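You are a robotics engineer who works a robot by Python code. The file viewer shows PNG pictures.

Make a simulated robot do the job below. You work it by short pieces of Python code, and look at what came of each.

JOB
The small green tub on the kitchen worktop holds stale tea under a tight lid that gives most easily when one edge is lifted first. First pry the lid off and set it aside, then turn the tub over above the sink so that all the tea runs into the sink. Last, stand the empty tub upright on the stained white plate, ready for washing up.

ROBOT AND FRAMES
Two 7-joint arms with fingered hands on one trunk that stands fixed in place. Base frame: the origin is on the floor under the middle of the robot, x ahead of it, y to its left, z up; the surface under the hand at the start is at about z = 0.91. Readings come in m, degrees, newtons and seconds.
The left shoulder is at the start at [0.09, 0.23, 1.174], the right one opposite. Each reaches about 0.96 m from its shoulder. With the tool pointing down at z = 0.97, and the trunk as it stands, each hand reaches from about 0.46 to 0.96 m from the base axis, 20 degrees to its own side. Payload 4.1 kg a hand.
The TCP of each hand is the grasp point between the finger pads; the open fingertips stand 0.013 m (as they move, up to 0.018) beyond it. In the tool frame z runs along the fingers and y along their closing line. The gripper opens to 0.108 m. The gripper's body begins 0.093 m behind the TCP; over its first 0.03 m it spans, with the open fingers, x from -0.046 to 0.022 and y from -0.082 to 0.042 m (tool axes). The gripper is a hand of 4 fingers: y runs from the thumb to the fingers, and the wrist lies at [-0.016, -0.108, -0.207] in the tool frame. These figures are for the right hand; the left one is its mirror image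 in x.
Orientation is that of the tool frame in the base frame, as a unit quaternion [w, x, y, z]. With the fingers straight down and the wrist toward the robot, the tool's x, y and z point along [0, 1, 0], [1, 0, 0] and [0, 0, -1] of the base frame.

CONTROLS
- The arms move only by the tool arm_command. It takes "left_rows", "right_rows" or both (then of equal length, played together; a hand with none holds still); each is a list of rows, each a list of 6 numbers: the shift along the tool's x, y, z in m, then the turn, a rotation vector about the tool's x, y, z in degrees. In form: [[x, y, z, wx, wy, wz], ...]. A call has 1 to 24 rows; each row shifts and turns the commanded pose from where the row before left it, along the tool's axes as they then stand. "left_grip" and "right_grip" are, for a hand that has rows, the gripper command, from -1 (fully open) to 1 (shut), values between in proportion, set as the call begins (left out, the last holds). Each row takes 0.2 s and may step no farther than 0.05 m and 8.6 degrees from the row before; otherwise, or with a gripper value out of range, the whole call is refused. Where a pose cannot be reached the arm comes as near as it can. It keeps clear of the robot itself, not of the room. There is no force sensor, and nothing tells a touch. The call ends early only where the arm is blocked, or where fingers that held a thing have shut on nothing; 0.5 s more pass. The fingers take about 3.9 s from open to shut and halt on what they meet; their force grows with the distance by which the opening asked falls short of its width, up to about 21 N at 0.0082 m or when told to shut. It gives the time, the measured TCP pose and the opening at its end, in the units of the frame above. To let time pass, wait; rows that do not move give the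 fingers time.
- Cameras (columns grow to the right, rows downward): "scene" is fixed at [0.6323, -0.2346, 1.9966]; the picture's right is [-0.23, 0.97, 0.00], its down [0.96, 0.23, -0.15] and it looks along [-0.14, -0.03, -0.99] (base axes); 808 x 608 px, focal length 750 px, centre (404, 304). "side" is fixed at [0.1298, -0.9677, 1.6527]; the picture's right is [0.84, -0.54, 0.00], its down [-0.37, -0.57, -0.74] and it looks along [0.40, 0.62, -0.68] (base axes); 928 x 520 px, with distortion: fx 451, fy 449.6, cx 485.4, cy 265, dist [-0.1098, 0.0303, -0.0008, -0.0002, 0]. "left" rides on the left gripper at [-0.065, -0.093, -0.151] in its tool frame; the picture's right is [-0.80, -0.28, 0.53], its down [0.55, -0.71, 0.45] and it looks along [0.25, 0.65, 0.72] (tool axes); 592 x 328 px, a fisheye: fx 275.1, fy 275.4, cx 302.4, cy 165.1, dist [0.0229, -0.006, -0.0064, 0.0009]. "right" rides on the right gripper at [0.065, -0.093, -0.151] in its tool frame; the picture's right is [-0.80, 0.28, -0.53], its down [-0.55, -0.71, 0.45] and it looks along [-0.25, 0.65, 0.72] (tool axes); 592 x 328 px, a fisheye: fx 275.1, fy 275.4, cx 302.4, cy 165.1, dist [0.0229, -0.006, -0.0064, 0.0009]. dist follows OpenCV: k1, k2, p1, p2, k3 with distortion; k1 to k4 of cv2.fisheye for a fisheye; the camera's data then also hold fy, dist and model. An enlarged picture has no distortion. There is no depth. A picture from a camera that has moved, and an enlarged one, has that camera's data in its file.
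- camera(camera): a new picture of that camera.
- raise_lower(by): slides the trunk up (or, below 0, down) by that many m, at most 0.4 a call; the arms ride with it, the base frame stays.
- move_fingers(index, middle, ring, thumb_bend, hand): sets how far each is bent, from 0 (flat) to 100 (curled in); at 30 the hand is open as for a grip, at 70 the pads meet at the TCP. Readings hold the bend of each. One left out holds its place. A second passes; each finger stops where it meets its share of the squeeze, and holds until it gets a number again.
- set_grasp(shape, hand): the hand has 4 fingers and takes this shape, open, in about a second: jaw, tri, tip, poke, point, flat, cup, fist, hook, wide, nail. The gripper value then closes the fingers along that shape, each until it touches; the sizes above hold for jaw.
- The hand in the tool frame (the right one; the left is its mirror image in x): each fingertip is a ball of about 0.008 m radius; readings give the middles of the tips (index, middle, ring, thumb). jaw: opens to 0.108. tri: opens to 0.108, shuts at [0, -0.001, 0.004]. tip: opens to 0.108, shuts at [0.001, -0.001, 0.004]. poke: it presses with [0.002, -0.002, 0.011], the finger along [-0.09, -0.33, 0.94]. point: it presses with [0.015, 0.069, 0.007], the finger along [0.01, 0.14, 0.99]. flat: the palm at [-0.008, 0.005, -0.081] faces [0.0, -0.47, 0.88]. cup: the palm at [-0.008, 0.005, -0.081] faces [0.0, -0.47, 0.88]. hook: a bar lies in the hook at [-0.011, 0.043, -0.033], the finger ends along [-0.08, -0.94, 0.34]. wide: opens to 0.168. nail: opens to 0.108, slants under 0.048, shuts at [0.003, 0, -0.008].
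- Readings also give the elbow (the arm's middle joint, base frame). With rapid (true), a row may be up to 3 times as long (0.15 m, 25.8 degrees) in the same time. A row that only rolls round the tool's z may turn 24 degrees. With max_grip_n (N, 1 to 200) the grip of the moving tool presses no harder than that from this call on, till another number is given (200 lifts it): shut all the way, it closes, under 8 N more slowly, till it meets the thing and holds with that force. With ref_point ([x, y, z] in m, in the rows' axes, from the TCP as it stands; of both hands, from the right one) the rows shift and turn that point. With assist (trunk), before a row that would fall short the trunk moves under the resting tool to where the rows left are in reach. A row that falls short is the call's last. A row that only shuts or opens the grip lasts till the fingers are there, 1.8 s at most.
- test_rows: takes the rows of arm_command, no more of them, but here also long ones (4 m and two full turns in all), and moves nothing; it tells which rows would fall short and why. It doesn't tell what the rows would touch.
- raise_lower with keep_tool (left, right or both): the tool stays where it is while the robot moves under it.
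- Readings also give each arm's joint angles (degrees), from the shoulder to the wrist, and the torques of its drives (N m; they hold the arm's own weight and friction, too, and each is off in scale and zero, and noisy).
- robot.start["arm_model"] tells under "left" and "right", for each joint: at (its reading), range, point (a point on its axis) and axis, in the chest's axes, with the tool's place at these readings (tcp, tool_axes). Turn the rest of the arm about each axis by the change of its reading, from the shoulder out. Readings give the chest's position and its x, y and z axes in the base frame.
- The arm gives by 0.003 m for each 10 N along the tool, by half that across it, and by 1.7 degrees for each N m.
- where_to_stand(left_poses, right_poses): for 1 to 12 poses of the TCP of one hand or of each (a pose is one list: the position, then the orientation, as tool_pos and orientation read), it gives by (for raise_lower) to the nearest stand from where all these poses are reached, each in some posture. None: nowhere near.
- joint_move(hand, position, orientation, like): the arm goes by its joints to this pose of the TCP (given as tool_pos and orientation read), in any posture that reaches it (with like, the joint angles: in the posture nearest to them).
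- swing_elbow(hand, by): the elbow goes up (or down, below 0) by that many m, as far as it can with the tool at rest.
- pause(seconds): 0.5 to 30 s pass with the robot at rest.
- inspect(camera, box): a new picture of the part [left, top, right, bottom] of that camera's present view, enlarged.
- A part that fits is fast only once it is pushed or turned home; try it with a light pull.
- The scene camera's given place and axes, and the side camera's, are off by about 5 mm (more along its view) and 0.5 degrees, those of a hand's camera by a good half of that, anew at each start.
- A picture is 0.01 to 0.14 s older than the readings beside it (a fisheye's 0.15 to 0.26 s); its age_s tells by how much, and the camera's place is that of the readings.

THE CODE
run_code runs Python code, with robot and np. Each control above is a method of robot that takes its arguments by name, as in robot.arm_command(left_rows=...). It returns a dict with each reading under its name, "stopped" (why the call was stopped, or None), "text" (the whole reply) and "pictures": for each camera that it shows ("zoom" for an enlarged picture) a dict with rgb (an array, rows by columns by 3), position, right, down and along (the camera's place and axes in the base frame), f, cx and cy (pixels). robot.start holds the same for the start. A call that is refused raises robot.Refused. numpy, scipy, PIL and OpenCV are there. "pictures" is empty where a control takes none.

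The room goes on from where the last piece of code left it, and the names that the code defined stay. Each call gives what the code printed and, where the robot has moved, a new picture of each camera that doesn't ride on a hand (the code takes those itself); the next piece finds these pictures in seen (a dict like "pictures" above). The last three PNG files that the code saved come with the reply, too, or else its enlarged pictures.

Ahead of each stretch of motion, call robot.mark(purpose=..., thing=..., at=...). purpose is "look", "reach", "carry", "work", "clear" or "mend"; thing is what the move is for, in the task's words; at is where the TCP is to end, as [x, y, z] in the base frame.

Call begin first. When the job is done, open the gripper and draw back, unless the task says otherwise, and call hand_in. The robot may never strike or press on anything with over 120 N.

Request:
begin()

```text
The code runs in /workdir/runs/start0.
t: 0.0
left_tool_pos: [0.5258, -0.0885, 1.1924]
left_orientation: [0.0, 0.707, 0.707, -0.001]
left_finger_gap: 0.1077
left_shape: jaw
left_bend: [30.0, 30.0, 30.0, 30.0]
left_fingertips: [[-0.0091, 0.0612, 0.0037], [0.0099, 0.0604, 0.0038], [0.028, 0.0625, 0.0001], [0.0069, -0.0615, 0.0018]]
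left_joint angles: [116.0, 34.5, -67.2, 91.7, -97.3, 96.1, -98.3]
left_joint torques: [20.72, 7.8, 9.87, -3.6, 0.01, 0.12, -0.18]
left_elbow: [0.4223, 0.2631, 1.3673]
right_tool_pos: [0.3797, -0.5571, 1.2517]
right_orientation: [0.0, 0.707, 0.707, -0.001]
right_finger_gap: 0.1077
right_shape: jaw
right_bend: [30.0, 30.0, 30.0, 30.0]
right_fingertips: [[0.0092, 0.0605, 0.0039], [-0.0096, 0.0617, 0.0041], [-0.0273, 0.062, 0.0003], [-0.0063, -0.0614, 0.0022]]
right_joint angles: [2.3, 90.0, 58.0, 114.5, 99.6, -111.1, 26.7]
right_joint torques: [4.32, 21.4, 4.38, 0.57, -0.6, 0.96, 0.02]
right_elbow: [0.0919, -0.6226, 1.1718]
trunk travel left (down, up): [-0.651, 0.289]
chest position: [0.0033, -0.0018, 1.1431]
chest axes: [[1.0, -0.0004, -0.003], [0.0004, 1.0, 0.0024], [0.003, -0.0024, 1.0]]
at 0 s; pictures: scene, side
```

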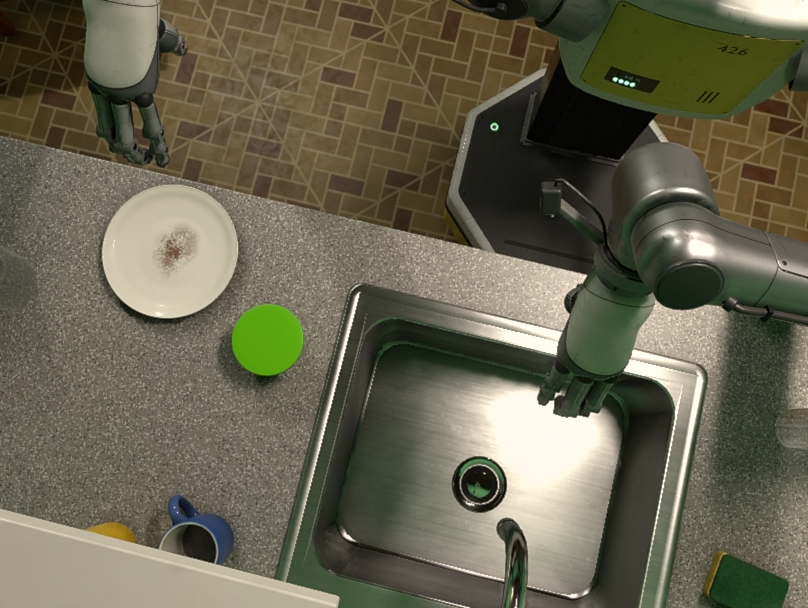

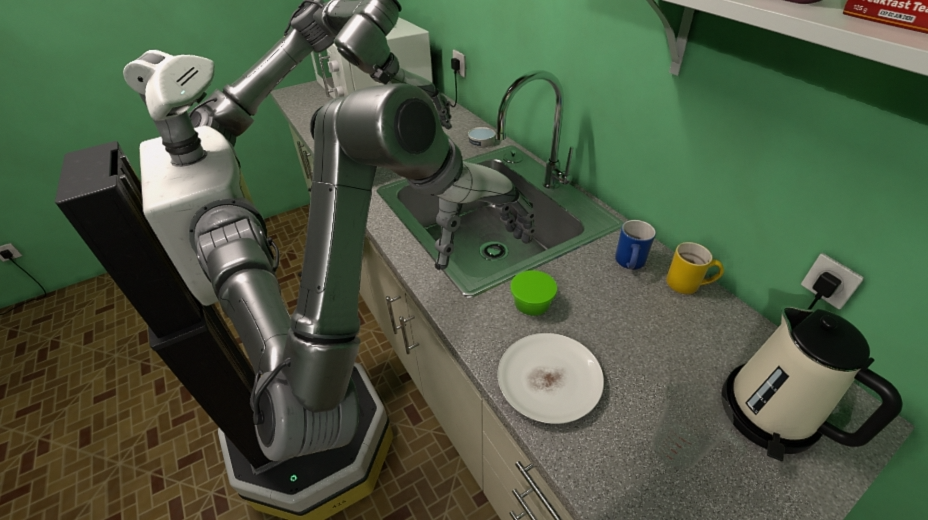

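```python
import json, cv2
from PIL import Image
print({k:(v if k not in('pictures','text') else '..') for k,v in robot.start.items()})
r1=robot.inspect(camera='scene',box=[217,290,317,390])
r2=robot.inspect(camera='side',box=[494,255,574,330])
for n,r in(('a',r1),('b',r2)):
    p=r['pictures']['zoom']; print({k:v for k,v in p.items() if k!='rgb'},p['rgb'].shape)
    Image.fromarray(p['rgb']).save(n+'.png')
```

```text
{'stopped': None, 'text': '..', 't': 0.0, 'left_tool_pos': [0.5258, -0.0885, 1.1924], 'left_orientation': [0.0, 0.707, 0.707, -0.001], 'left_finger_gap': 0.1077, 'left_shape': 'jaw', 'left_bend': [30.0, 30.0, 30.0, 30.0], 'left_fingertips': [[-0.0091, 0.0612, 0.0037], [0.0099, 0.0604, 0.0038], [0.028, 0.0625, 0.0001], [0.0069, -0.0615, 0.0018]], 'left_joint angles': [116.0, 34.5, -67.2, 91.7, -97.3, 96.1, -98.3], 'left_joint torques': [20.72, 7.8, 9.87, -3.6, 0.01, 0.12, -0.18], 'left_elbow': [0.4223, 0.2631, 1.3673], 'right_tool_pos': [0.3797, -0.5571, 1.2517], 'right_orientation': [0.0, 0.707, 0.707, -0.001], 'right_finger_gap': 0.1077, 'right_shape': 'jaw', 'right_bend': [30.0, 30.0, 30.0, 30.0], 'right_fingertips': [[0.0092, 0.0605, 0.0039], [-0.0096, 0.0617, 0.0041], [-0.0273, 0.062, 0.0003], [-0.0063, -0.0614, 0.0022]], 'right_joint angles': [2.3, 90.0, 58.0, 114.5, 99.6, -111.1, 26.7], 'right_joint torques': [4.32, 21.4, 4.38, 0.57, -0.6, 0.96, 0.02], 'right_elbow': [0.0919, -0.6226, 1.1718], 'trunk travel left (down, up)': [-0.651, 0.289], 'chest position': [0.0033, -0.0018, 1.1431], 'chest axes': [[1.0, -0.0004, -0.003], [0.0004, 1.0, 0.0024], [0.003, -0.0024, 1.0]], 'pictures': '..', 'arm_model': {'left': {'at': [115.98, 34.51, -67.17, 91.67, -97.26, 96.11, -98.34], 'range': [[-66.0, 170.0], [-23.0, 147.0], [-147.0, 147.0], [2.0, 144.0], [-164.0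, 164.0], [-115.0, 115.0], [-172.0, 172.0]], 'point': [[0.0666, 0.1684, 0.0001], [0.086, 0.2328, 0.0299], [0.1844, 0.2514, 0.0861], [0.4165, 0.264, 0.2234], [0.449, 0.1643, 0.2576], [0.4092, -0.066, 0.2582], [0.4425, -0.0662, 0.2144]], 'axis': [[0.0009, -0.956, -0.2933], [-0.4406, -0.2636, 0.8581], [-0.8567, -0.1621, -0.4896], [0.5101, -0.1259, -0.8508], [-0.0513, 0.983, -0.1763], [0.7872, 0.1484, 0.5986], [-0.6056, 0.0028, 0.7958]], 'slides': [False, False, False, False, False, False, False], 'tcp': [0.5184, -0.083, 0.0518], 'tool_axes': [[-0.001, 1.0, -0.0044], [1.0, 0.0011, 0.0047], [0.0047, -0.0044, -1.0]]}, 'right': {'at': [2.26, 89.97, 58.04, 114.54, 99.56, -111.12, 26.71], 'range': [[-66.0, 170.0], [-23.0, 147.0], [-147.0, 147.0], [2.0, 144.0], [-164.0, 164.0], [-115.0, 115.0], [-172.0, 172.0]], 'point': [[0.0666, -0.163, 0.0009], [0.0674, -0.2365, 0.0011], [0.0688, -0.3514, 0.0013], [0.0875, -0.6192, 0.0293], [0.1413, -0.6031, 0.1242], [0.2644, -0.5665, 0.3195], [0.2978, -0.5667, 0.2757]], 'axis': [[-0.0009, -0.9546, 0.2978], [-0.9991, -0.0117, -0.0406], [0.0117, -0.9999, 0.0021], [-0.8692, -0.0091, 0.4944], [0.4448, 0.4223, 0.7898], [0.3573, -0.8923, 0.2759], [0.6058, -0.0034, -0.7956]], 'slides': [False, False, False, False, False, False, False], 'tcp': [0.3737, -0.5512, 0.113], 'tool_axes': [[0.0004, 1.0, -0.004], [1.0, -0.0004, 0.005], [0.005, -0.004, -1.0]]}}}
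{'position': array([ 0.6323, -0.2346,  1.9966]), 'right': array([-0.2347,  0.9721,  0.    ]), 'down': array([ 0.9613,  0.2321, -0.1487]), 'along': array([-0.1445, -0.0349, -0.9889]), 'f': 4558.3, 'cx': 1237.0, 'cy': 85.1, 'age_s': 0.024} (608, 808, 3)
{'position': array([ 0.1298, -0.9677,  1.6527]), 'right': array([ 0.8388, -0.5444,  0.    ]), 'down': array([-0.3678, -0.5666, -0.7374]), 'along': array([ 0.4014,  0.6185, -0.6755]), 'f': 3087.2, 'cx': 129.3, 'cy': 68.7, 'age_s': 0.018} (518, 928, 3)
at 0 s; pictures: a.png, b.png
```

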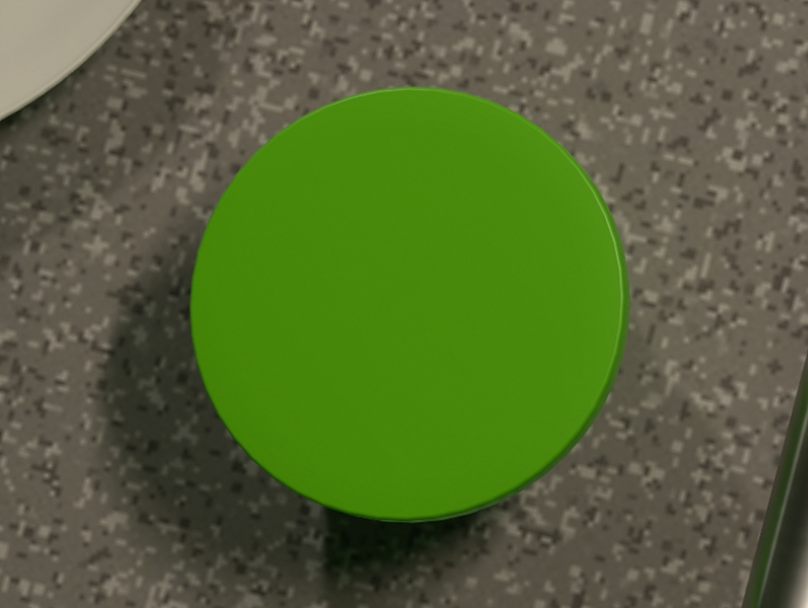

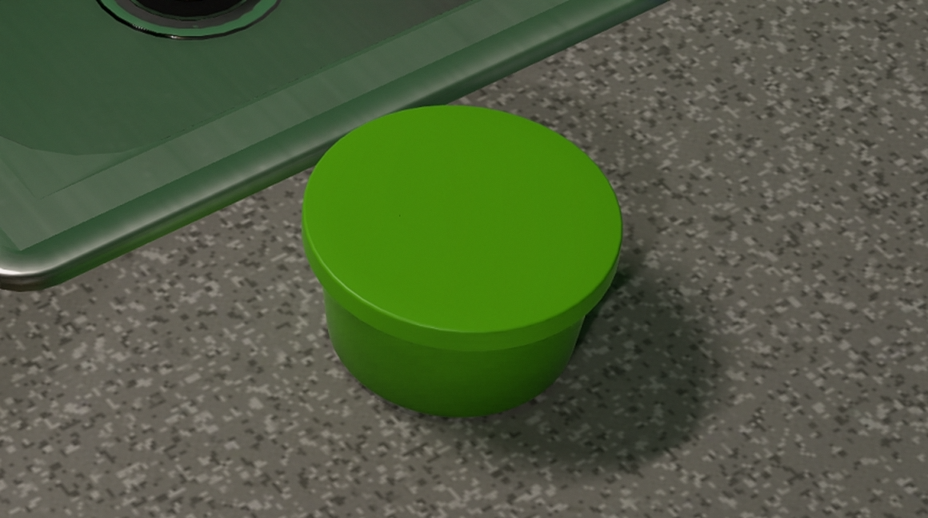

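```python
from scipy.spatial.transform import Rotation as R
from scipy.optimize import least_squares
def ray(p,u,v):
    if 'dist' in p and p.get('dist') is not None:
        K=np.array([[p['f'],0,p['cx']],[0,p.get('fy',p['f']),p['cy']],[0,0,1.]])
        pts=np.array([[[u,v]]],float)
        if 'fish' in str(p.get('model')):
            x,y=cv2.fisheye.undistortPoints(pts,K,np.array(p['dist'],float))[0,0]
        else:
            x,y=cv2.undistortPoints(pts,K,np.array(p['dist'],float))[0,0]
    else:
        x=(u-p['cx'])/p['f'];y=(v-p['cy'])/p['f']
    d=x*np.array(p['right'])+y*np.array(p['down'])+np.array(p['along'])
    return np.array(p['position']),d/np.linalg.norm(d)
def atz(p,u,v,z):
    o,d=ray(p,u,v);return o+d*(z-o[2])/d[2]
def proj(p,P):
    P=np.atleast_2d(P)-np.array(p['position'])
    C=np.stack([P@np.array(p['right']),P@np.array(p['down']),P@np.array(p['along'])],1)
    if 'dist' in p and p.get('dist') is not None:
        K=np.array([[p['f'],0,p['cx']],[0,p.get('fy',p['f']),p['cy']],[0,0,1.]])
        if 'fish' in str(p.get('model')):
            return cv2.fisheye.projectPoints(C[None],np.zeros(3),np.zeros(3),K,np.array(p['dist'],float))[0][0]
        return cv2.projectPoints(C,np.zeros(3),np.zeros(3),K,np.array(p['dist'],float))[0][:,0]
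    return np.stack([p['cx']+p['f']*C[:,0]/C[:,2],p['cy']+p['f']*C[:,1]/C[:,2]],1)
def tri(rays):
    A=np.zeros((3,3));b=np.zeros(3)
    for o,d in rays:
        M=np.eye(3)-np.outer(d,d);A+=M;b+=M@o
    x=np.linalg.solve(A,b)
    return x,[np.linalg.norm(np.cross(x-o,d)) for o,d in rays]
pa=r1['pictures']['zoom'];pb=r2['pictures']['zoom']
print(tri([ray(pa,407,303),ray(pb,463,217)]))
for c in('left','right'):
    r=robot.camera(camera=c);p=r['pictures'][c];print({k:v for k,v in p.items() if k!='rgb'})
    Image.fromarray(p['rgb']).resize((1184,656),Image.LANCZOS).save(c+'.png')
```

```text
(array([ 0.58134275, -0.44795091,  0.96504298]), [np.float64(0.008676318556272093), np.float64(0.008676318556272156)])
{'position': array([ 0.4319, -0.1549,  1.3429]), 'right': array([-0.283 , -0.7981, -0.532 ]), 'down': array([-0.7067,  0.5484, -0.447 ]), 'along': array([ 0.6485,  0.2494, -0.7192]), 'f': 275.1, 'cx': 302.4, 'cy': 165.1, 'fy': 275.4, 'dist': array([ 0.0229, -0.006 , -0.0064,  0.0009]), 'model': 'fisheye', 'age_s': 0.225}
{'position': array([ 0.2878, -0.4932,  1.4034]), 'right': array([ 0.2832, -0.7986,  0.5311]), 'down': array([-0.7065, -0.5482, -0.4476]), 'along': array([ 0.6486, -0.2484, -0.7193]), 'f': 275.1, 'cx': 302.4, 'cy': 165.1, 'fy': 275.4, 'dist': array([ 0.0229, -0.006 , -0.0064,  0.0009]), 'model': 'fisheye', 'age_s': 0.185}
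at 0 s; pictures: left.png, right.png
```

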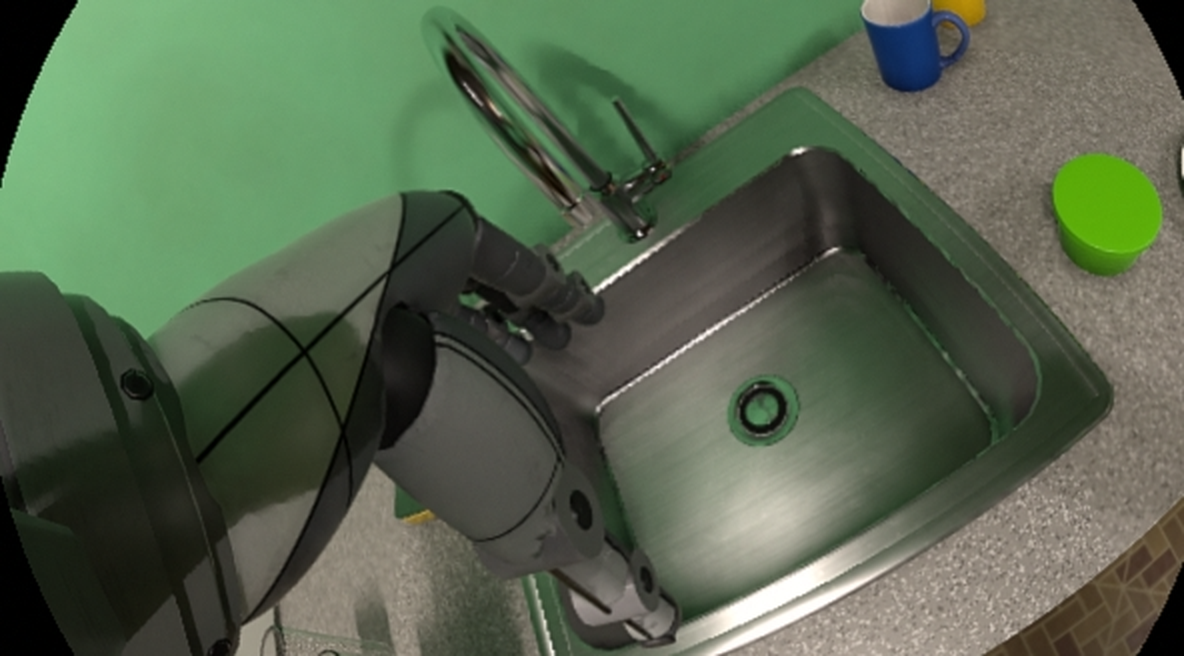

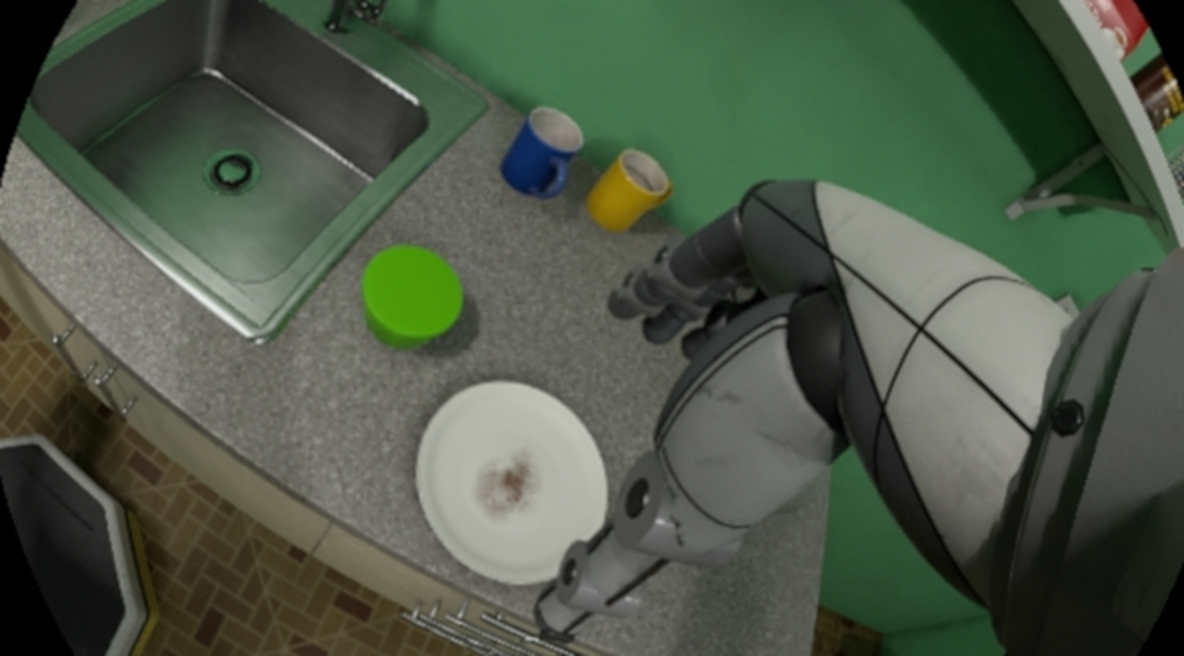

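```python
r3=robot.inspect(camera='left',box=[515,70,591,146])
r4=robot.inspect(camera='right',box=[170,112,242,184])
pc=r3['pictures']['zoom'];pd=r4['pictures']['zoom']
for n,p in(('c',pc),('d',pd)):
    print({k:v for k,v in p.items() if k!='rgb'},p['rgb'].shape)
    Image.fromarray(p['rgb']).resize((p['rgb'].shape[1]*2,p['rgb'].shape[0]*2),Image.LANCZOS).save(n+'.png')
```

```text
{'position': array([ 0.4319, -0.1549,  1.3429]), 'right': array([-0.283 , -0.7981, -0.532 ]), 'down': array([-0.7067,  0.5484, -0.447 ]), 'along': array([ 0.6485,  0.2494, -0.7192]), 'f': 675.8, 'cx': -650.5, 'cy': 529.5, 'age_s': 0.225} (592, 592, 3)
{'position': array([ 0.2878, -0.4932,  1.4034]), 'right': array([ 0.2832, -0.7986,  0.5311]), 'down': array([-0.7065, -0.5482, -0.4476]), 'along': array([ 0.6486, -0.2484, -0.7193]), 'f': 1956.6, 'cx': 1028.7, 'cy': 429.5, 'age_s': 0.185} (592, 592, 3)
at 0 s; pictures: c.png, d.png
```

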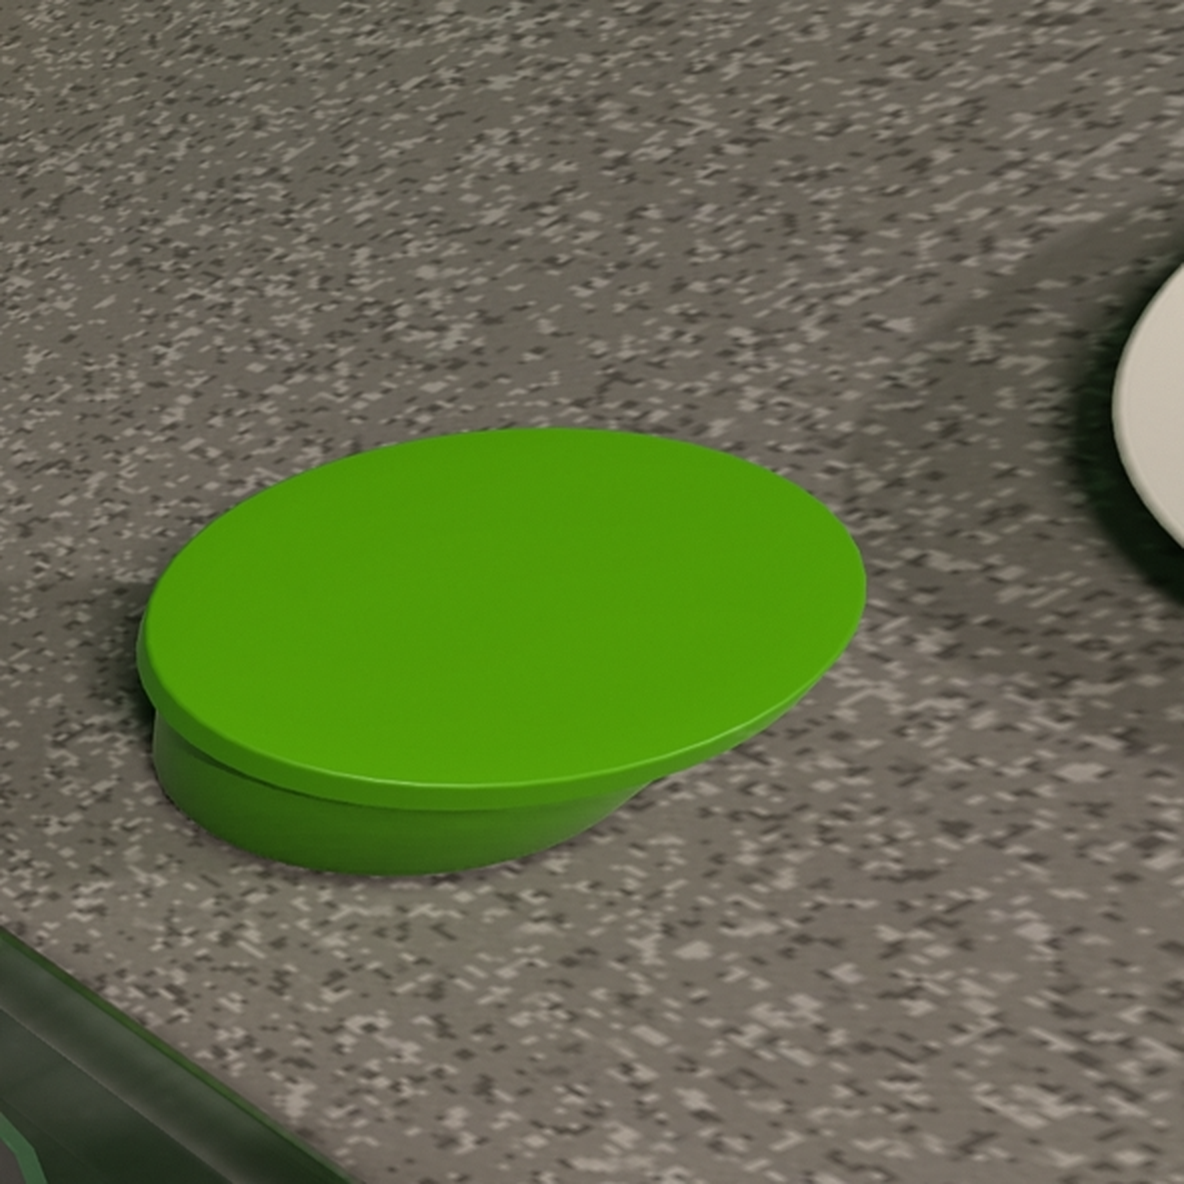

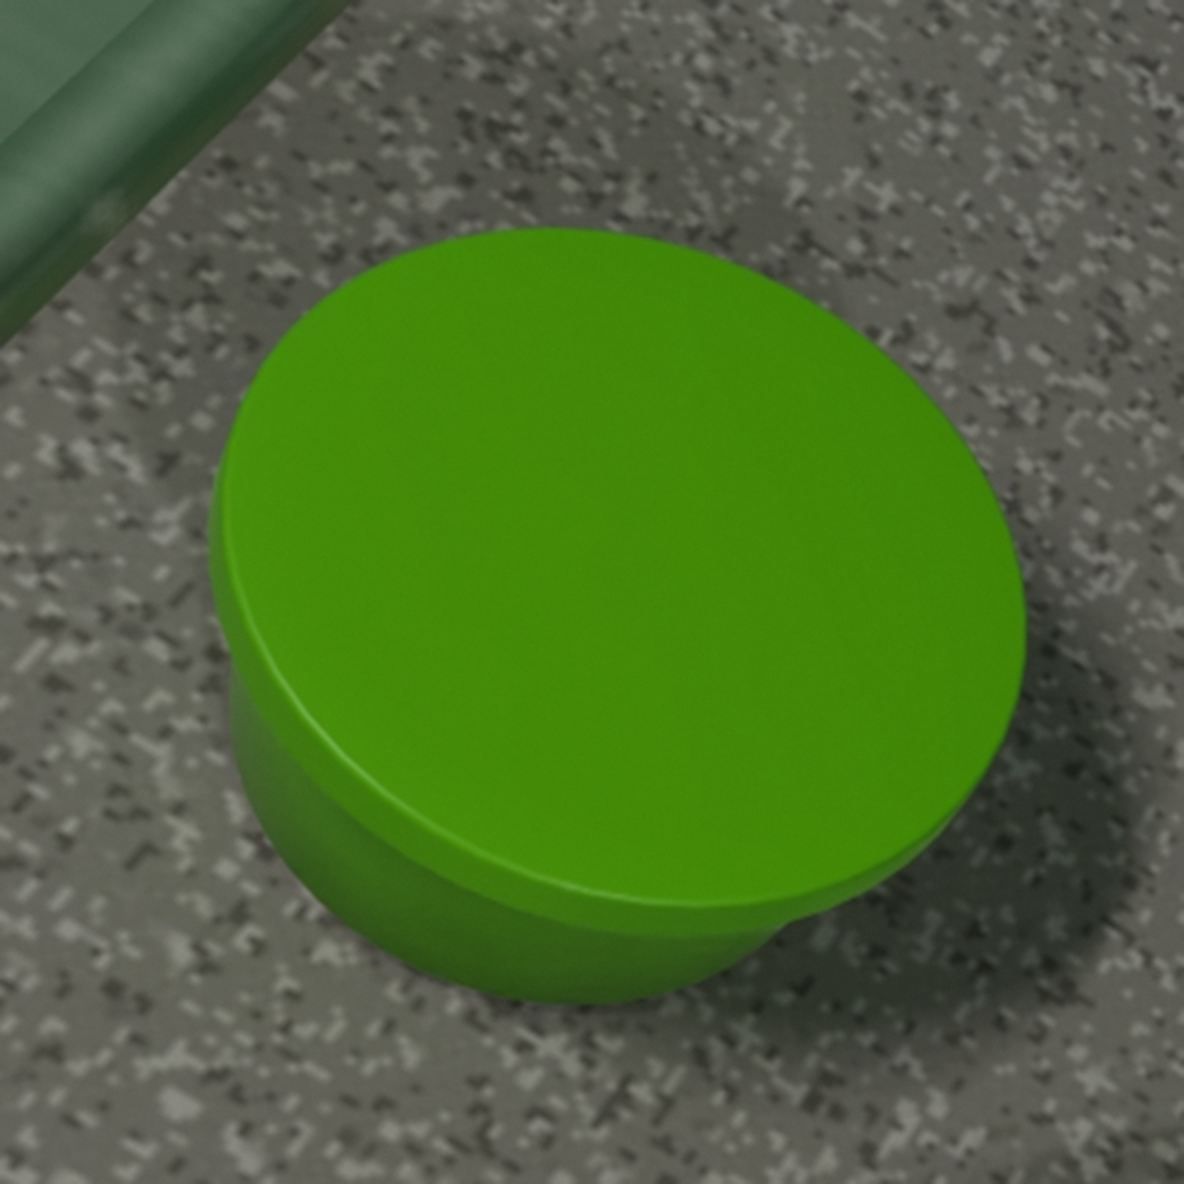

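```python
def gmask(p):
    a=p['rgb'].astype(float)
    m=((a[...,1]>1.35*a[...,0])&(a[...,1]>2.0*a[...,2])&(a[...,1]>30)).astype(np.uint8)
    m=cv2.morphologyEx(m,cv2.MORPH_OPEN,np.ones((3,3)))
    cs,_=cv2.findContours(m,cv2.RETR_EXTERNAL,cv2.CHAIN_APPROX_NONE)
    return max(cs,key=cv2.contourArea)[:,0].astype(float)
def sd_hull(h,pts):
    h=cv2.convexHull(h.astype(np.float32),returnPoints=False)[:,0],h
    H=h[1][h[0]]; E=np.roll(H,-1,0)-H; N=np.stack([E[:,1],-E[:,0]],1);N/=np.linalg.norm(N,axis=1)[:,None]+1e-12
    if np.mean(np.sum(N*(H-H.mean(0)),1))<0:N=-N
    return (pts@N.T-np.sum(N*H,1)).max(1)
th=np.linspace(0,2*np.pi,120,endpoint=False)
def circ(x,y,z,r): return np.stack([x+r*np.cos(th),y+r*np.sin(th),z+0*th],1)
def hulls(p,x,y,zt,rl,hs,rt,rb,H):
    lid=proj(p,np.vstack([circ(x,y,zt,rl-0.0006),circ(x,y,zt-0.001,rl),circ(x,y,zt-hs,rl)]))
    body=proj(p,np.vstack([circ(x,y,zt-hs,rt),circ(x,y,zt-H,rb)]))
    return lid,body
pics=[pa,pb,pc,pd];cons=[gmask(p)[::4] for p in pics]
def res(v):
    out=[]
    for i,(p,c) in enumerate(zip(pics,cons)):
        off=v[8+3*i:11+3*i]
        q=dict(p);q['position']=p['position']+off
        l,b=hulls(q,*v[:8])
        out.append(np.minimum(sd_hull(l,c),sd_hull(b,c))/3)
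        out.append(off/(0.009 if i<2 else 0.004))
    return np.concatenate(out)
s=least_squares(res,np.r_[0.58,-0.448,0.965,0.049,0.008,0.044,0.04,0.055,np.zeros(12)],x_scale=0.001,loss='soft_l1',diff_step=None)
print(s.x[:8].round(4),s.x[8:].reshape(4,3).round(4),np.std(s.fun))
ims=[]
for i,p in enumerate(pics):
    q=dict(p);q['position']=p['position']+s.x[8+3*i:11+3*i]
    im=p['rgb'].copy()
    for h in hulls(q,*s.x[:8]):
        for u,v in h: cv2.circle(im,(int(round(u)),int(round(v))),1,(255,0,0),-1)
    ims.append(im)
Image.fromarray(ims[1]).save('b.png');Image.fromarray(np.hstack(ims[2:])).save('c.png')
```

```text
[ 0.587  -0.4513  0.9646  0.0498  0.0086  0.046   0.0387  0.052 ] [[ 0.0133 -0.0069  0.0068]
 [ 0.0001  0.0027 -0.0045]
 [-0.0012 -0.0005  0.0023]
 [-0.0003  0.0011 -0.0028]] 0.22989979930388965
at 0 s; pictures: b.png, c.png
```

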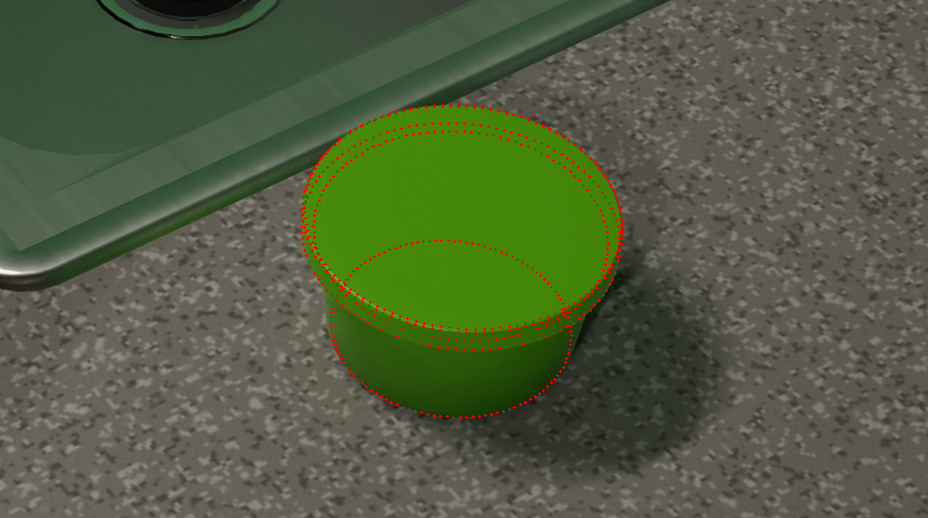

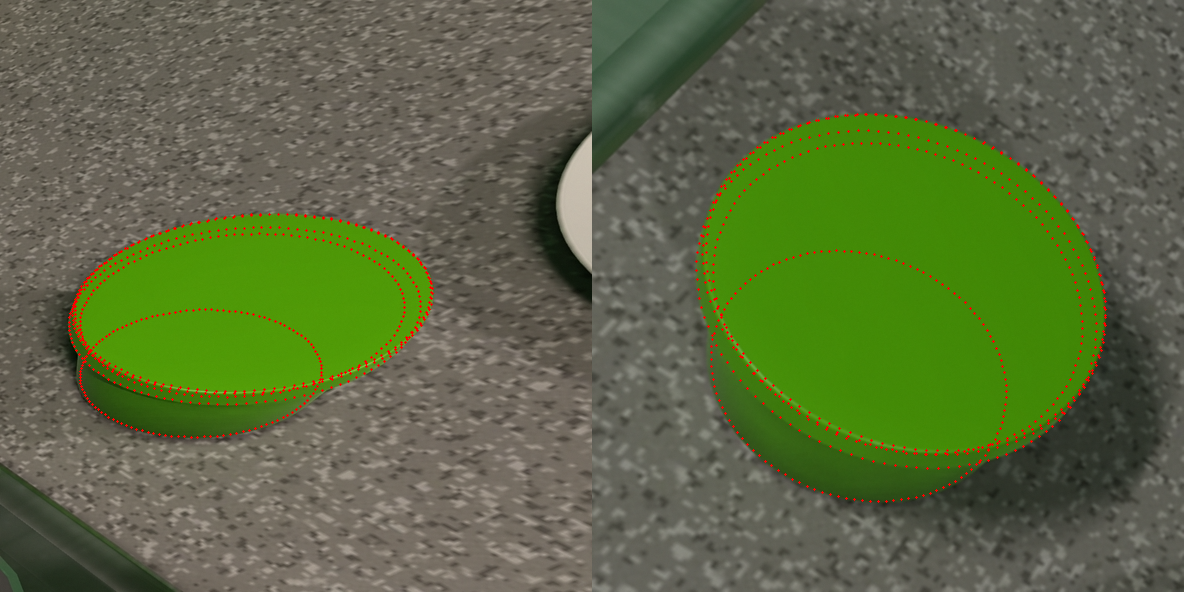

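```python
h1=robot.inspect(camera='side',box=[410,140,560,280])['pictures']['zoom']
h2=robot.inspect(camera='scene',box=[40,0,240,180])['pictures']['zoom']
h3=robot.inspect(camera='scene',box=[480,170,720,430])['pictures']['zoom']
for n,p in(('a',h1),('b',h2),('c',h3)):
    Image.fromarray(p['rgb']).save(n+'.png')
```

```text
at 0 s; pictures: a.png, b.png, c.png
```

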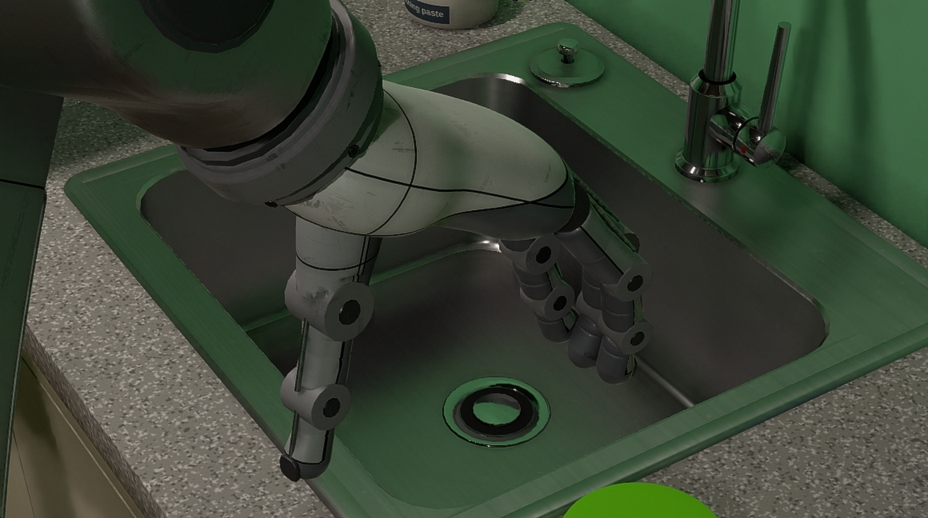

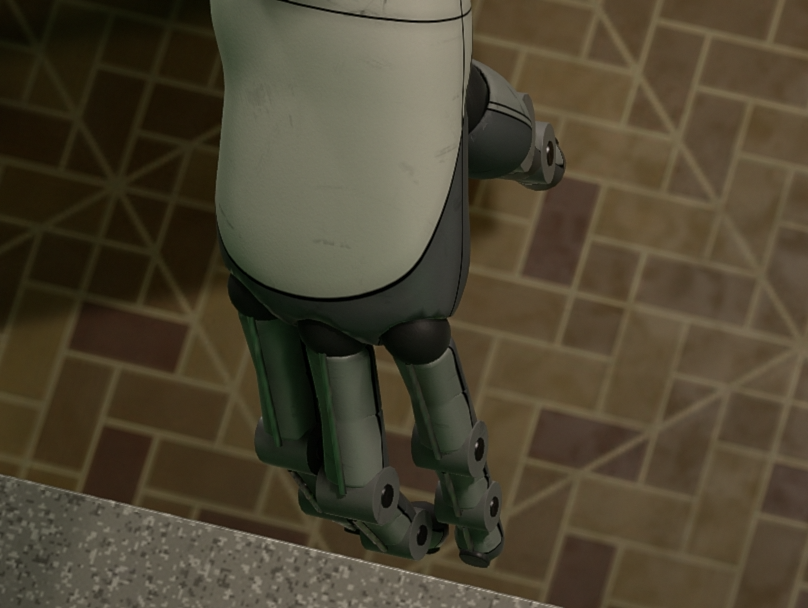

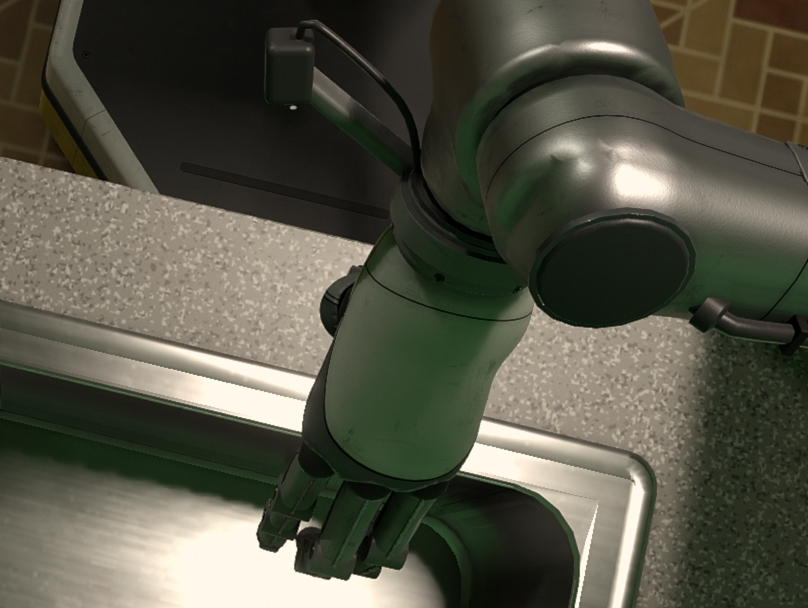

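```python
def Rq(q): return R.from_quat([q[1],q[2],q[3],q[0]]).as_matrix()
def qR(M):
    q=R.from_matrix(M).as_quat();return [float(q[3]),float(q[0]),float(q[1]),float(q[2])]
S=robot.start
Pr=np.array(S['right_tool_pos']);Rr=Rq(S['right_orientation'])
tips=np.array(S['right_fingertips'])
print(proj(h1,Pr+tips@Rr.T).round(),proj(h2,Pr+tips@Rr.T).round())
def onx(p,u,v,x):
    o,d=ray(p,u,v);o=Rr.T@(o-Pr);d=Rr.T@d;return (o+d*(x-o[0])/d[0]).round(4)
def t3(obs):
    x,e=tri([ray(p,u,v) for p,u,v in obs]);return (Rr.T@(x-Pr)).round(4),np.round(e,4)
pr=robot.camera(camera='right')['pictures']['right']
print(proj(pr,Pr+tips@Rr.T).round()*2)
print('thumb MCP',t3([(h1,328,302),(pr,655/2,505/2)]))
print('thumb IP',t3([(h1,315,398),(pr,585/2,578/2)]))
print('thumb tip',t3([(h1,305,461),(pr,555/2,615/2)]))
print('index tip',t3([(h1,553,327),(pr,623/2,303/2)]))
print('index tip',t3([(h1,553,327),(h2,480,545)]))
print('index PIP',t3([(h1,533,250),(h2,450,446)]))
print('index DIP',t3([(h1,550,297),(h2,468,503)]))
print('ring PIP',t3([(h1,622,277),(h2,288,440)]))
print('ring DIP',t3([(h1,625,332),(h2,325,497)]))
print('ring knuckle',t3([(h1,568,212),(h2,262,288)]))
sc=dict(S['pictures']['scene']);sd=dict(S['pictures']['side'])
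OFFSC=s.x[8:11];OFFSD=s.x[11:14]
sc['position']=sc['position']+OFFSC;sd['position']=sd['position']+OFFSD
print('plate',[atz(sc,u,v,0.93).round(3) for u,v in[(170,251),(102,251),(238,251),(170,185),(170,318)]])
print('plate',tri([ray(sc,170,251),ray(sd,551,377),ray(pr,256,241)]))
print('sink outer',[atz(sc,u,v,0.915).round(3) for u,v in[(352,283),(708,366),(277,580)]])
print('sink inner',[atz(sc,u,v,0.915).round(3) for u,v in[(368,316),(680,388),(312,565),(630,600)]])
print('drain',tri([ray(sc,480,484),ray(sd,492,250),ray(pr,116,86)]))
pl=robot.camera(camera='left')['pictures']['left']
print('spout',tri([ray(sc,506,527),ray(sd,499,138),ray(pl,290,108)]))
print('tap base',tri([ray(sd,549,186),ray(pl,320,117)]))
print('tap top',tri([ray(sd,537,74),ray(pl,220,10)]))
print('mug',tri([ray(sd,638,230),ray(pr,278,65)]),tri([ray(sd,694,254),ray(pr,322,86)]))
print('edge',[atz(sc,u,v,0.912).round(3) for u,v in[(0,138),(440,240)]])
```

```text
[[545. 329.]
 [575. 353.]
 [603. 370.]
 [294. 460.]] [[452. 552.]
 [393. 542.]
 [333. 526.]
 [513. 177.]]
[[614. 310.]
 [652. 334.]
 [688. 352.]
 [548. 620.]]
thumb MCP (array([ 0.0032, -0.0386, -0.0536]), array([0.0001, 0.0001]))
thumb IP (array([-0.003 , -0.0501, -0.0193]), array([0.0005, 0.0005]))
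thumb tip (array([-0.0084, -0.0585,  0.0027]), array([0.0003, 0.0003]))
index tip (array([0.0078, 0.0639, 0.0023]), array([0.0009, 0.0009]))
index tip (array([0.013 , 0.0604, 0.0051]), array([0.0055, 0.0055]))
index PIP (array([ 0.0125,  0.0464, -0.0381]), array([0.0075, 0.0075]))
index DIP (array([ 0.0119,  0.0549, -0.0128]), array([0.0075, 0.0075]))
ring PIP (array([-0.0297,  0.0573, -0.0465]), array([0.0066, 0.0066]))
ring DIP (array([-0.0277,  0.0631, -0.0176]), array([0.006, 0.006]))
ring knuckle (array([-0.0306,  0.0291, -0.0855]), array([0.0077, 0.0077]))
plate [array([ 0.493, -0.631,  0.93 ]), array([ 0.516, -0.727,  0.93 ]), array([ 0.47 , -0.534,  0.93 ]), array([ 0.397, -0.659,  0.93 ]), array([ 0.588, -0.603,  0.93 ])]
plate (array([ 0.49234075, -0.63123267,  0.92333006]), [np.float64(0.0017817463143246642), np.float64(0.001267711456990605), np.float64(0.002493685690697262)])
sink outer [array([ 0.474, -0.362,  0.915]), array([0.471, 0.17 , 0.915]), array([ 0.905, -0.361,  0.915])]
sink inner [array([ 0.516, -0.327,  0.915]), array([0.512, 0.136, 0.915]), array([ 0.875, -0.318,  0.915]), array([0.816, 0.122, 0.915])]
drain (array([ 0.72160509, -0.09600883,  0.74660744]), [np.float64(0.0011151872801129484), np.float64(0.003180667943721278), np.float64(0.003548083318207397)])
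spout (array([ 0.73809792, -0.09408419,  1.11608893]), [np.float64(0.004753979432025642), np.float64(0.001392205676431808), np.float64(0.0035845623964530855)])
tap base (array([ 0.928418  , -0.08861174,  0.90168033]), [np.float64(0.001863599984536593), np.float64(0.0018635999845363369)])
tap top (array([ 0.84489755, -0.09638447,  1.26009055]), [np.float64(0.00178134970022341), np.float64(0.001781349700223215)])
mug (array([ 0.87454112, -0.47088475,  1.0085906 ]), [np.float64(0.0006046380176594702), np.float64(0.0006046380176596107)]) (array([ 0.92058632, -0.59818475,  1.00666836]), [np.float64(0.0014067957422618385), np.float64(0.001406795742261461)])
edge [array([ 0.382, -0.938,  0.912]), array([ 0.38 , -0.251,  0.912])]
at 0 s; pictures: none, as the robot has not moved
```

```python
AM=S['arm_model'];CH=np.array(S['chest position']);CA=np.array(S['chest axes']).T
def fk(h,q,dz=0,allp=False):
    m=AM[h];M=np.eye(3);t=np.zeros(3);pts=[]
    for i in range(7):
        a=np.array(m['axis'][i]);a=a/np.linalg.norm(a);p=np.array(m['point'][i])
        pts.append(M@p+t)
        ang=np.radians(q[i]-m['at'][i]);K=np.array([[0,-a[2],a[1]],[a[2],0,-a[0]],[-a[1],a[0],0]])
        Ri=np.eye(3)+np.sin(ang)*K+(1-np.cos(ang))*K@K
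        t=t+M@(p-Ri@p);M=M@Ri
    P=CH+[0,0,dz]+CA@(M@np.array(m['tcp'])+t);Q=CA@M@np.array(m['tool_axes']).T
    if allp:return P,Q,CH+[0,0,dz]+np.array(pts)@CA.T
    return P,Q
for h in('left','right'):print(fk(h,AM[h]['at'],allp=True))
def ik(h,P,Q,q0,dz=0,w=1e-4,marg=3):
    rg=np.array(AM[h]['range'])+[marg,-marg];q0=np.clip(q0,rg[:,0]+.01,rg[:,1]-.01)
    def f(q):
        p,M=fk(h,q,dz);return np.r_[(p-P)*10,R.from_matrix(M@Q.T).as_rotvec(),w*(q-q0)]
    r=least_squares(f,q0,bounds=(rg[:,0],rg[:,1]),max_nfev=60)
    return r.x,np.linalg.norm(r.fun[:3])/10,np.degrees(np.linalg.norm(r.fun[3:6]))
def down(yaw,tilt=0):
    # tool y (thumb->fingers) heads along yaw; tilt about tool y
    y=np.array([np.cos(np.radians(yaw)),np.sin(np.radians(yaw)),0]);z=np.array([0,0,-1.])
    return np.stack([np.cross(y,z),y,z],1)@R.from_rotvec([0,np.radians(tilt),0]).as_matrix()
def side(h,psi,pitch):
    # fingers head along psi, pitched down
    return down(psi-90,90-pitch) if h=='right' else down(psi+90,-(90-pitch))
print(side('right',0,30).round(2),side('left',0,30).round(2))
TUB=np.array([0.587,-0.4513]);ZT=0.9115
for yaw in(-90,-70,-54,-40,-20,0,20):
  for tilt in (-15,0,15):
    o=[]
    for dz in(0,):
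        q,e,a=ik('left',np.r_[TUB,0.963],down(yaw,tilt),AM['left']['at'],dz);o.append((q.round(),round(e,4),round(a,1)))
    print(yaw,tilt,o, robot.where_to_stand(left_poses=[[*TUB,0.963]+qR(down(yaw,tilt))])['text'][:80])
```

```text
(array([ 0.5218222 , -0.08513168,  1.1931456 ]), array([[-6.13200000e-04,  1.00001454e+00,  1.69824000e-03],
       [ 1.00001096e+00,  6.88720000e-04, -2.00188000e-03],
       [-1.99700000e-03,  1.70264000e-03, -1.00002466e+00]]), array([[ 0.06996766,  0.16657312,  1.14340436],
       [ 0.08948282,  0.23089384,  1.17330072],
       [ 0.18805886,  0.2493196 ,  1.22925016],
       [ 0.4205758 ,  0.26149724,  1.3658841 ],
       [ 0.45313852,  0.16170216,  1.39974732],
       [ 0.4132482 , -0.06858336,  1.399914  ],
       [ 0.44641672, -0.06869156,  1.35601362]]))
(array([ 0.37711852, -0.55342068,  1.25365602]), array([[ 7.88000000e-04,  1.00001484e+00,  1.99840000e-03],
       [ 1.00000944e+00, -8.12000000e-04, -1.60200000e-03],
       [-1.60120000e-03,  1.99904000e-03, -1.00002460e+00]]), array([[ 0.0698375 , -0.1648288 ,  1.143409  ],
       [ 0.0706087 , -0.2383296 ,  1.1434302 ],
       [ 0.07196334, -0.35323064,  1.14335024],
       [ 0.09064022, -0.62110532,  1.17065142],
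       [ 0.14473136, -0.6052546 ,  1.26542866],
       [ 0.2684319 , -0.56917256,  1.4604472 ],
       [ 0.30170042, -0.5692808 ,  1.41654652]]))
[[ 0.5   0.    0.87]
 [ 0.   -1.    0.  ]
 [ 0.87  0.   -0.5 ]] [[-0.5   0.    0.87]
 [ 0.    1.   -0.  ]
 [-0.87  0.   -0.5 ]]
-90 -15 [(array([ 100.,  -10.,  -80.,   39.,  -90.,   33., -169.]), np.float64(0.0179), np.float64(37.4))] by: None
-90 0 [(array([ 107.,  -10.,  -91.,   41.,  -90.,   27., -169.]), np.float64(0.0139), np.float64(30.4))] by: None
-90 15 [(array([ 114.,  -12., -101.,   42.,  -90.,   23., -169.]), np.float64(0.01), np.float64(22.4))] by: None
-70 -15 [(array([  98.,  -13.,  -72.,   30.,  -90.,   40., -169.]), np.float64(0.0121), np.float64(21.7))] by: None
-70 0 [(array([ 104.,  -15.,  -82.,   30.,  -90.,   38., -169.]), np.float64(0.0095), np.float64(17.0))] by: None
-70 15 [(array([ 111.,  -18.,  -91.,   30.,  -90.,   38., -169.]), np.float64(0.0069), np.float64(12.1))] by: None
-54 -15 [(array([  99.,  -18.,  -67.,   20.,  -89.,   44., -169.]), np.float64(0.0066), np.float64(9.9))] by: None
-54 0 [(array([ 106.,  -20.,  -83.,   19.,  -82.,   43., -169.]), np.float64(0.0059), np.float64(7.7))] by: None
-54 15 [(array([ 112.,  -20.,  -95.,   23.,  -79.,   41., -168.]), np.float64(0.0082), np.float64(8.4))] by: None
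-40 -15 [(array([ 111.,  -20., -126.,   18.,  -20.,   38., -169.]), np.float64(0.0023), np.float64(2.4))] by: None
-40 0 [(array([ 112.,  -20., -106.,   20.,  -59.,   41., -157.]), np.float64(0.0067), np.float64(6.9))] by: None
-40 15 [(array([ 111.,  -20.,  -87.,   25.,  -97.,   47., -148.]), np.float64(0.0118), np.float64(12.4))] by: None
-20 -15 [(array([ 111.,  -20., -102.,   20.,  -67.,   44., -130.]), np.float64(0.0025), np.float64(2.5))] by: None
-20 0 [(array([ 111.,  -20.,  -89.,   23.,  -93.,   49., -126.]), np.float64(0.0104), np.float64(10.8))] by: None
-20 15 [(array([ 112.,  -20.,  -83.,   28., -107.,   53., -127.]), np.float64(0.0179), np.float64(19.4))] by: None
0 -15 [(array([ 111.,  -20.,  -86.,   25., -100.,   53.,  -99.]), np.float64(0.0066), np.float64(6.7))] by: None
0 0 [(array([ 112.,  -20.,  -84.,   26., -103.,   56., -104.]), np.float64(0.0158), np.float64(16.9))] by: None
0 15 [(array([ 112.,  -20.,  -83.,   28., -108.,   59., -109.]), np.float64(0.0245), np.float64(27.2))] by: None
20 -15 [(array([ 111.,  -20.,  -83.,   28., -108.,   60.,  -78.]), np.float64(0.0131), np.float64(13.8))] by: None
20 0 [(array([ 112.,  -20.,  -84.,   27., -104.,   61.,  -86.]), np.float64(0.022), np.float64(24.2))] by: None
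20 15 [(array([ 113.,  -20.,  -85.,   27., -103.,   63.,  -94.]), np.float64(0.0307), np.float64(34.9))] by: None
at 0 s; pictures: scene, side
```

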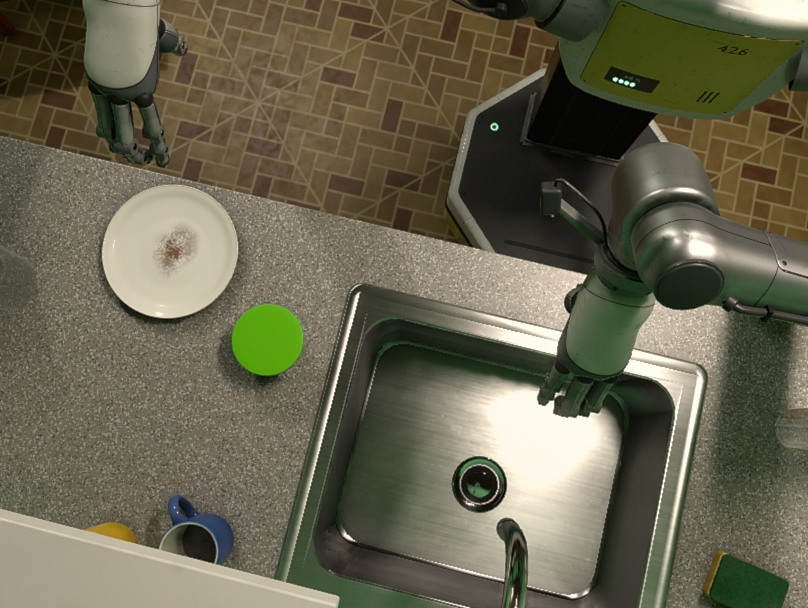

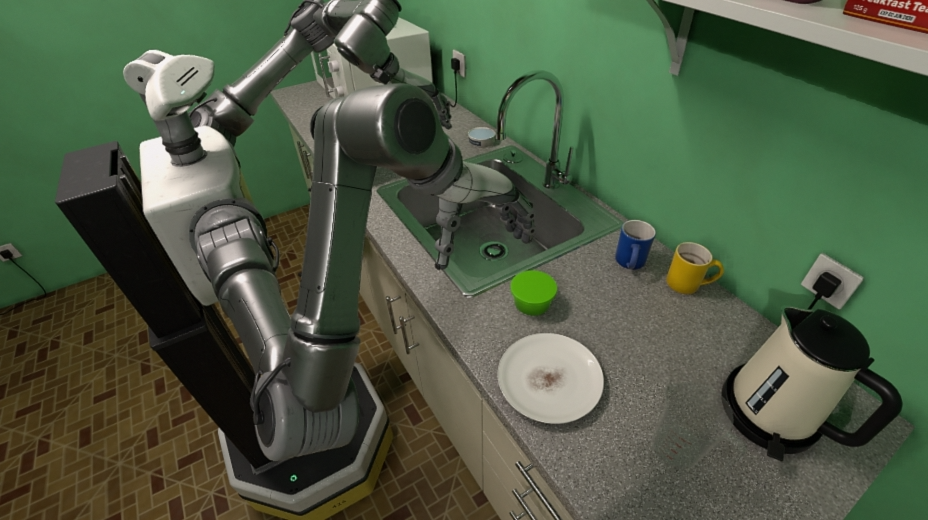

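```python
import time
t0=time.time()
for tilt in(-20,-30,-40,-50):
    print(tilt,[(yaw,robot.where_to_stand(left_poses=[[*TUB,0.963]+qR(down(yaw,tilt))]).get('by')) for yaw in(-60,-45,-30,-15,0,15)])
print(time.time()-t0)
for xy in[(0.56,-0.425),(0.52,-0.42),(0.47,-0.42),(0.44,-0.40),(0.43,-0.36)]:
    print(xy,[(yaw,tilt,robot.where_to_stand(left_poses=[[*xy,0.963]+qR(down(yaw,tilt))]).get('by')) for yaw in(-45,-30,-15) for tilt in(0,-12)])
print('plate',[(psi,robot.where_to_stand(left_poses=[[0.492,-0.62,0.955]+qR(side('left',psi,25))]).get('by')) for psi in(-130,-115,-100)])
print(time.time()-t0)
print(robot.test_rows(right_rows=[[0,0.05,0.05,0,20,0]]))
```

```text
-20 [(-60, None), (-45, None), (-30, None), (-15, None), (0, None), (15, None)]
-30 [(-60, None), (-45, None), (-30, None), (-15, None), (0, None), (15, None)]
-40 [(-60, None), (-45, None), (-30, None), (-15, 0.0), (0, None), (15, None)]
-50 [(-60, None), (-45, None), (-30, 0.0), (-15, -0.1), (0, -0.1), (15, None)]
2.95761775970459
(0.56, -0.425) [(-45, 0, None), (-45, -12, None), (-30, 0, None), (-30, -12, None), (-15, 0, None), (-15, -12, None)]
(0.52, -0.42) [(-45, 0, None), (-45, -12, None), (-30, 0, None), (-30, -12, None), (-15, 0, None), (-15, -12, None)]
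(0.47, -0.42) [(-45, 0, None), (-45, -12, None), (-30, 0, None), (-30, -12, None), (-15, 0, None), (-15, -12, None)]
(0.44, -0.4) [(-45, 0, None), (-45, -12, 0.0), (-30, 0, None), (-30, -12, None), (-15, 0, None), (-15, -12, None)]
(0.43, -0.36) [(-45, 0, 0.0), (-45, -12, 0.0), (-30, 0, 0.1), (-30, -12, 0.0), (-15, 0, None), (-15, -12, 0.0)]
plate [(-130, None), (-115, None), (-100, None)]
7.367368698120117
{'stopped': None, 'text': 'every row is in reach\nright fingertips at the last pose, as now bent (base frame): [[0.491, -0.546, 1.203], [0.492, -0.564, 1.196], [0.492, -0.582, 1.194], [0.369, -0.562, 1.199]]', 'every row is in reach': '', 'right fingertips at the last pose, as now bent (base frame)': [[0.491, -0.546, 1.203], [0.492, -0.564, 1.196], [0.492, -0.582, 1.194], [0.369, -0.562, 1.199]], 'pictures': {}}
at 0 s; pictures: scene, side
```

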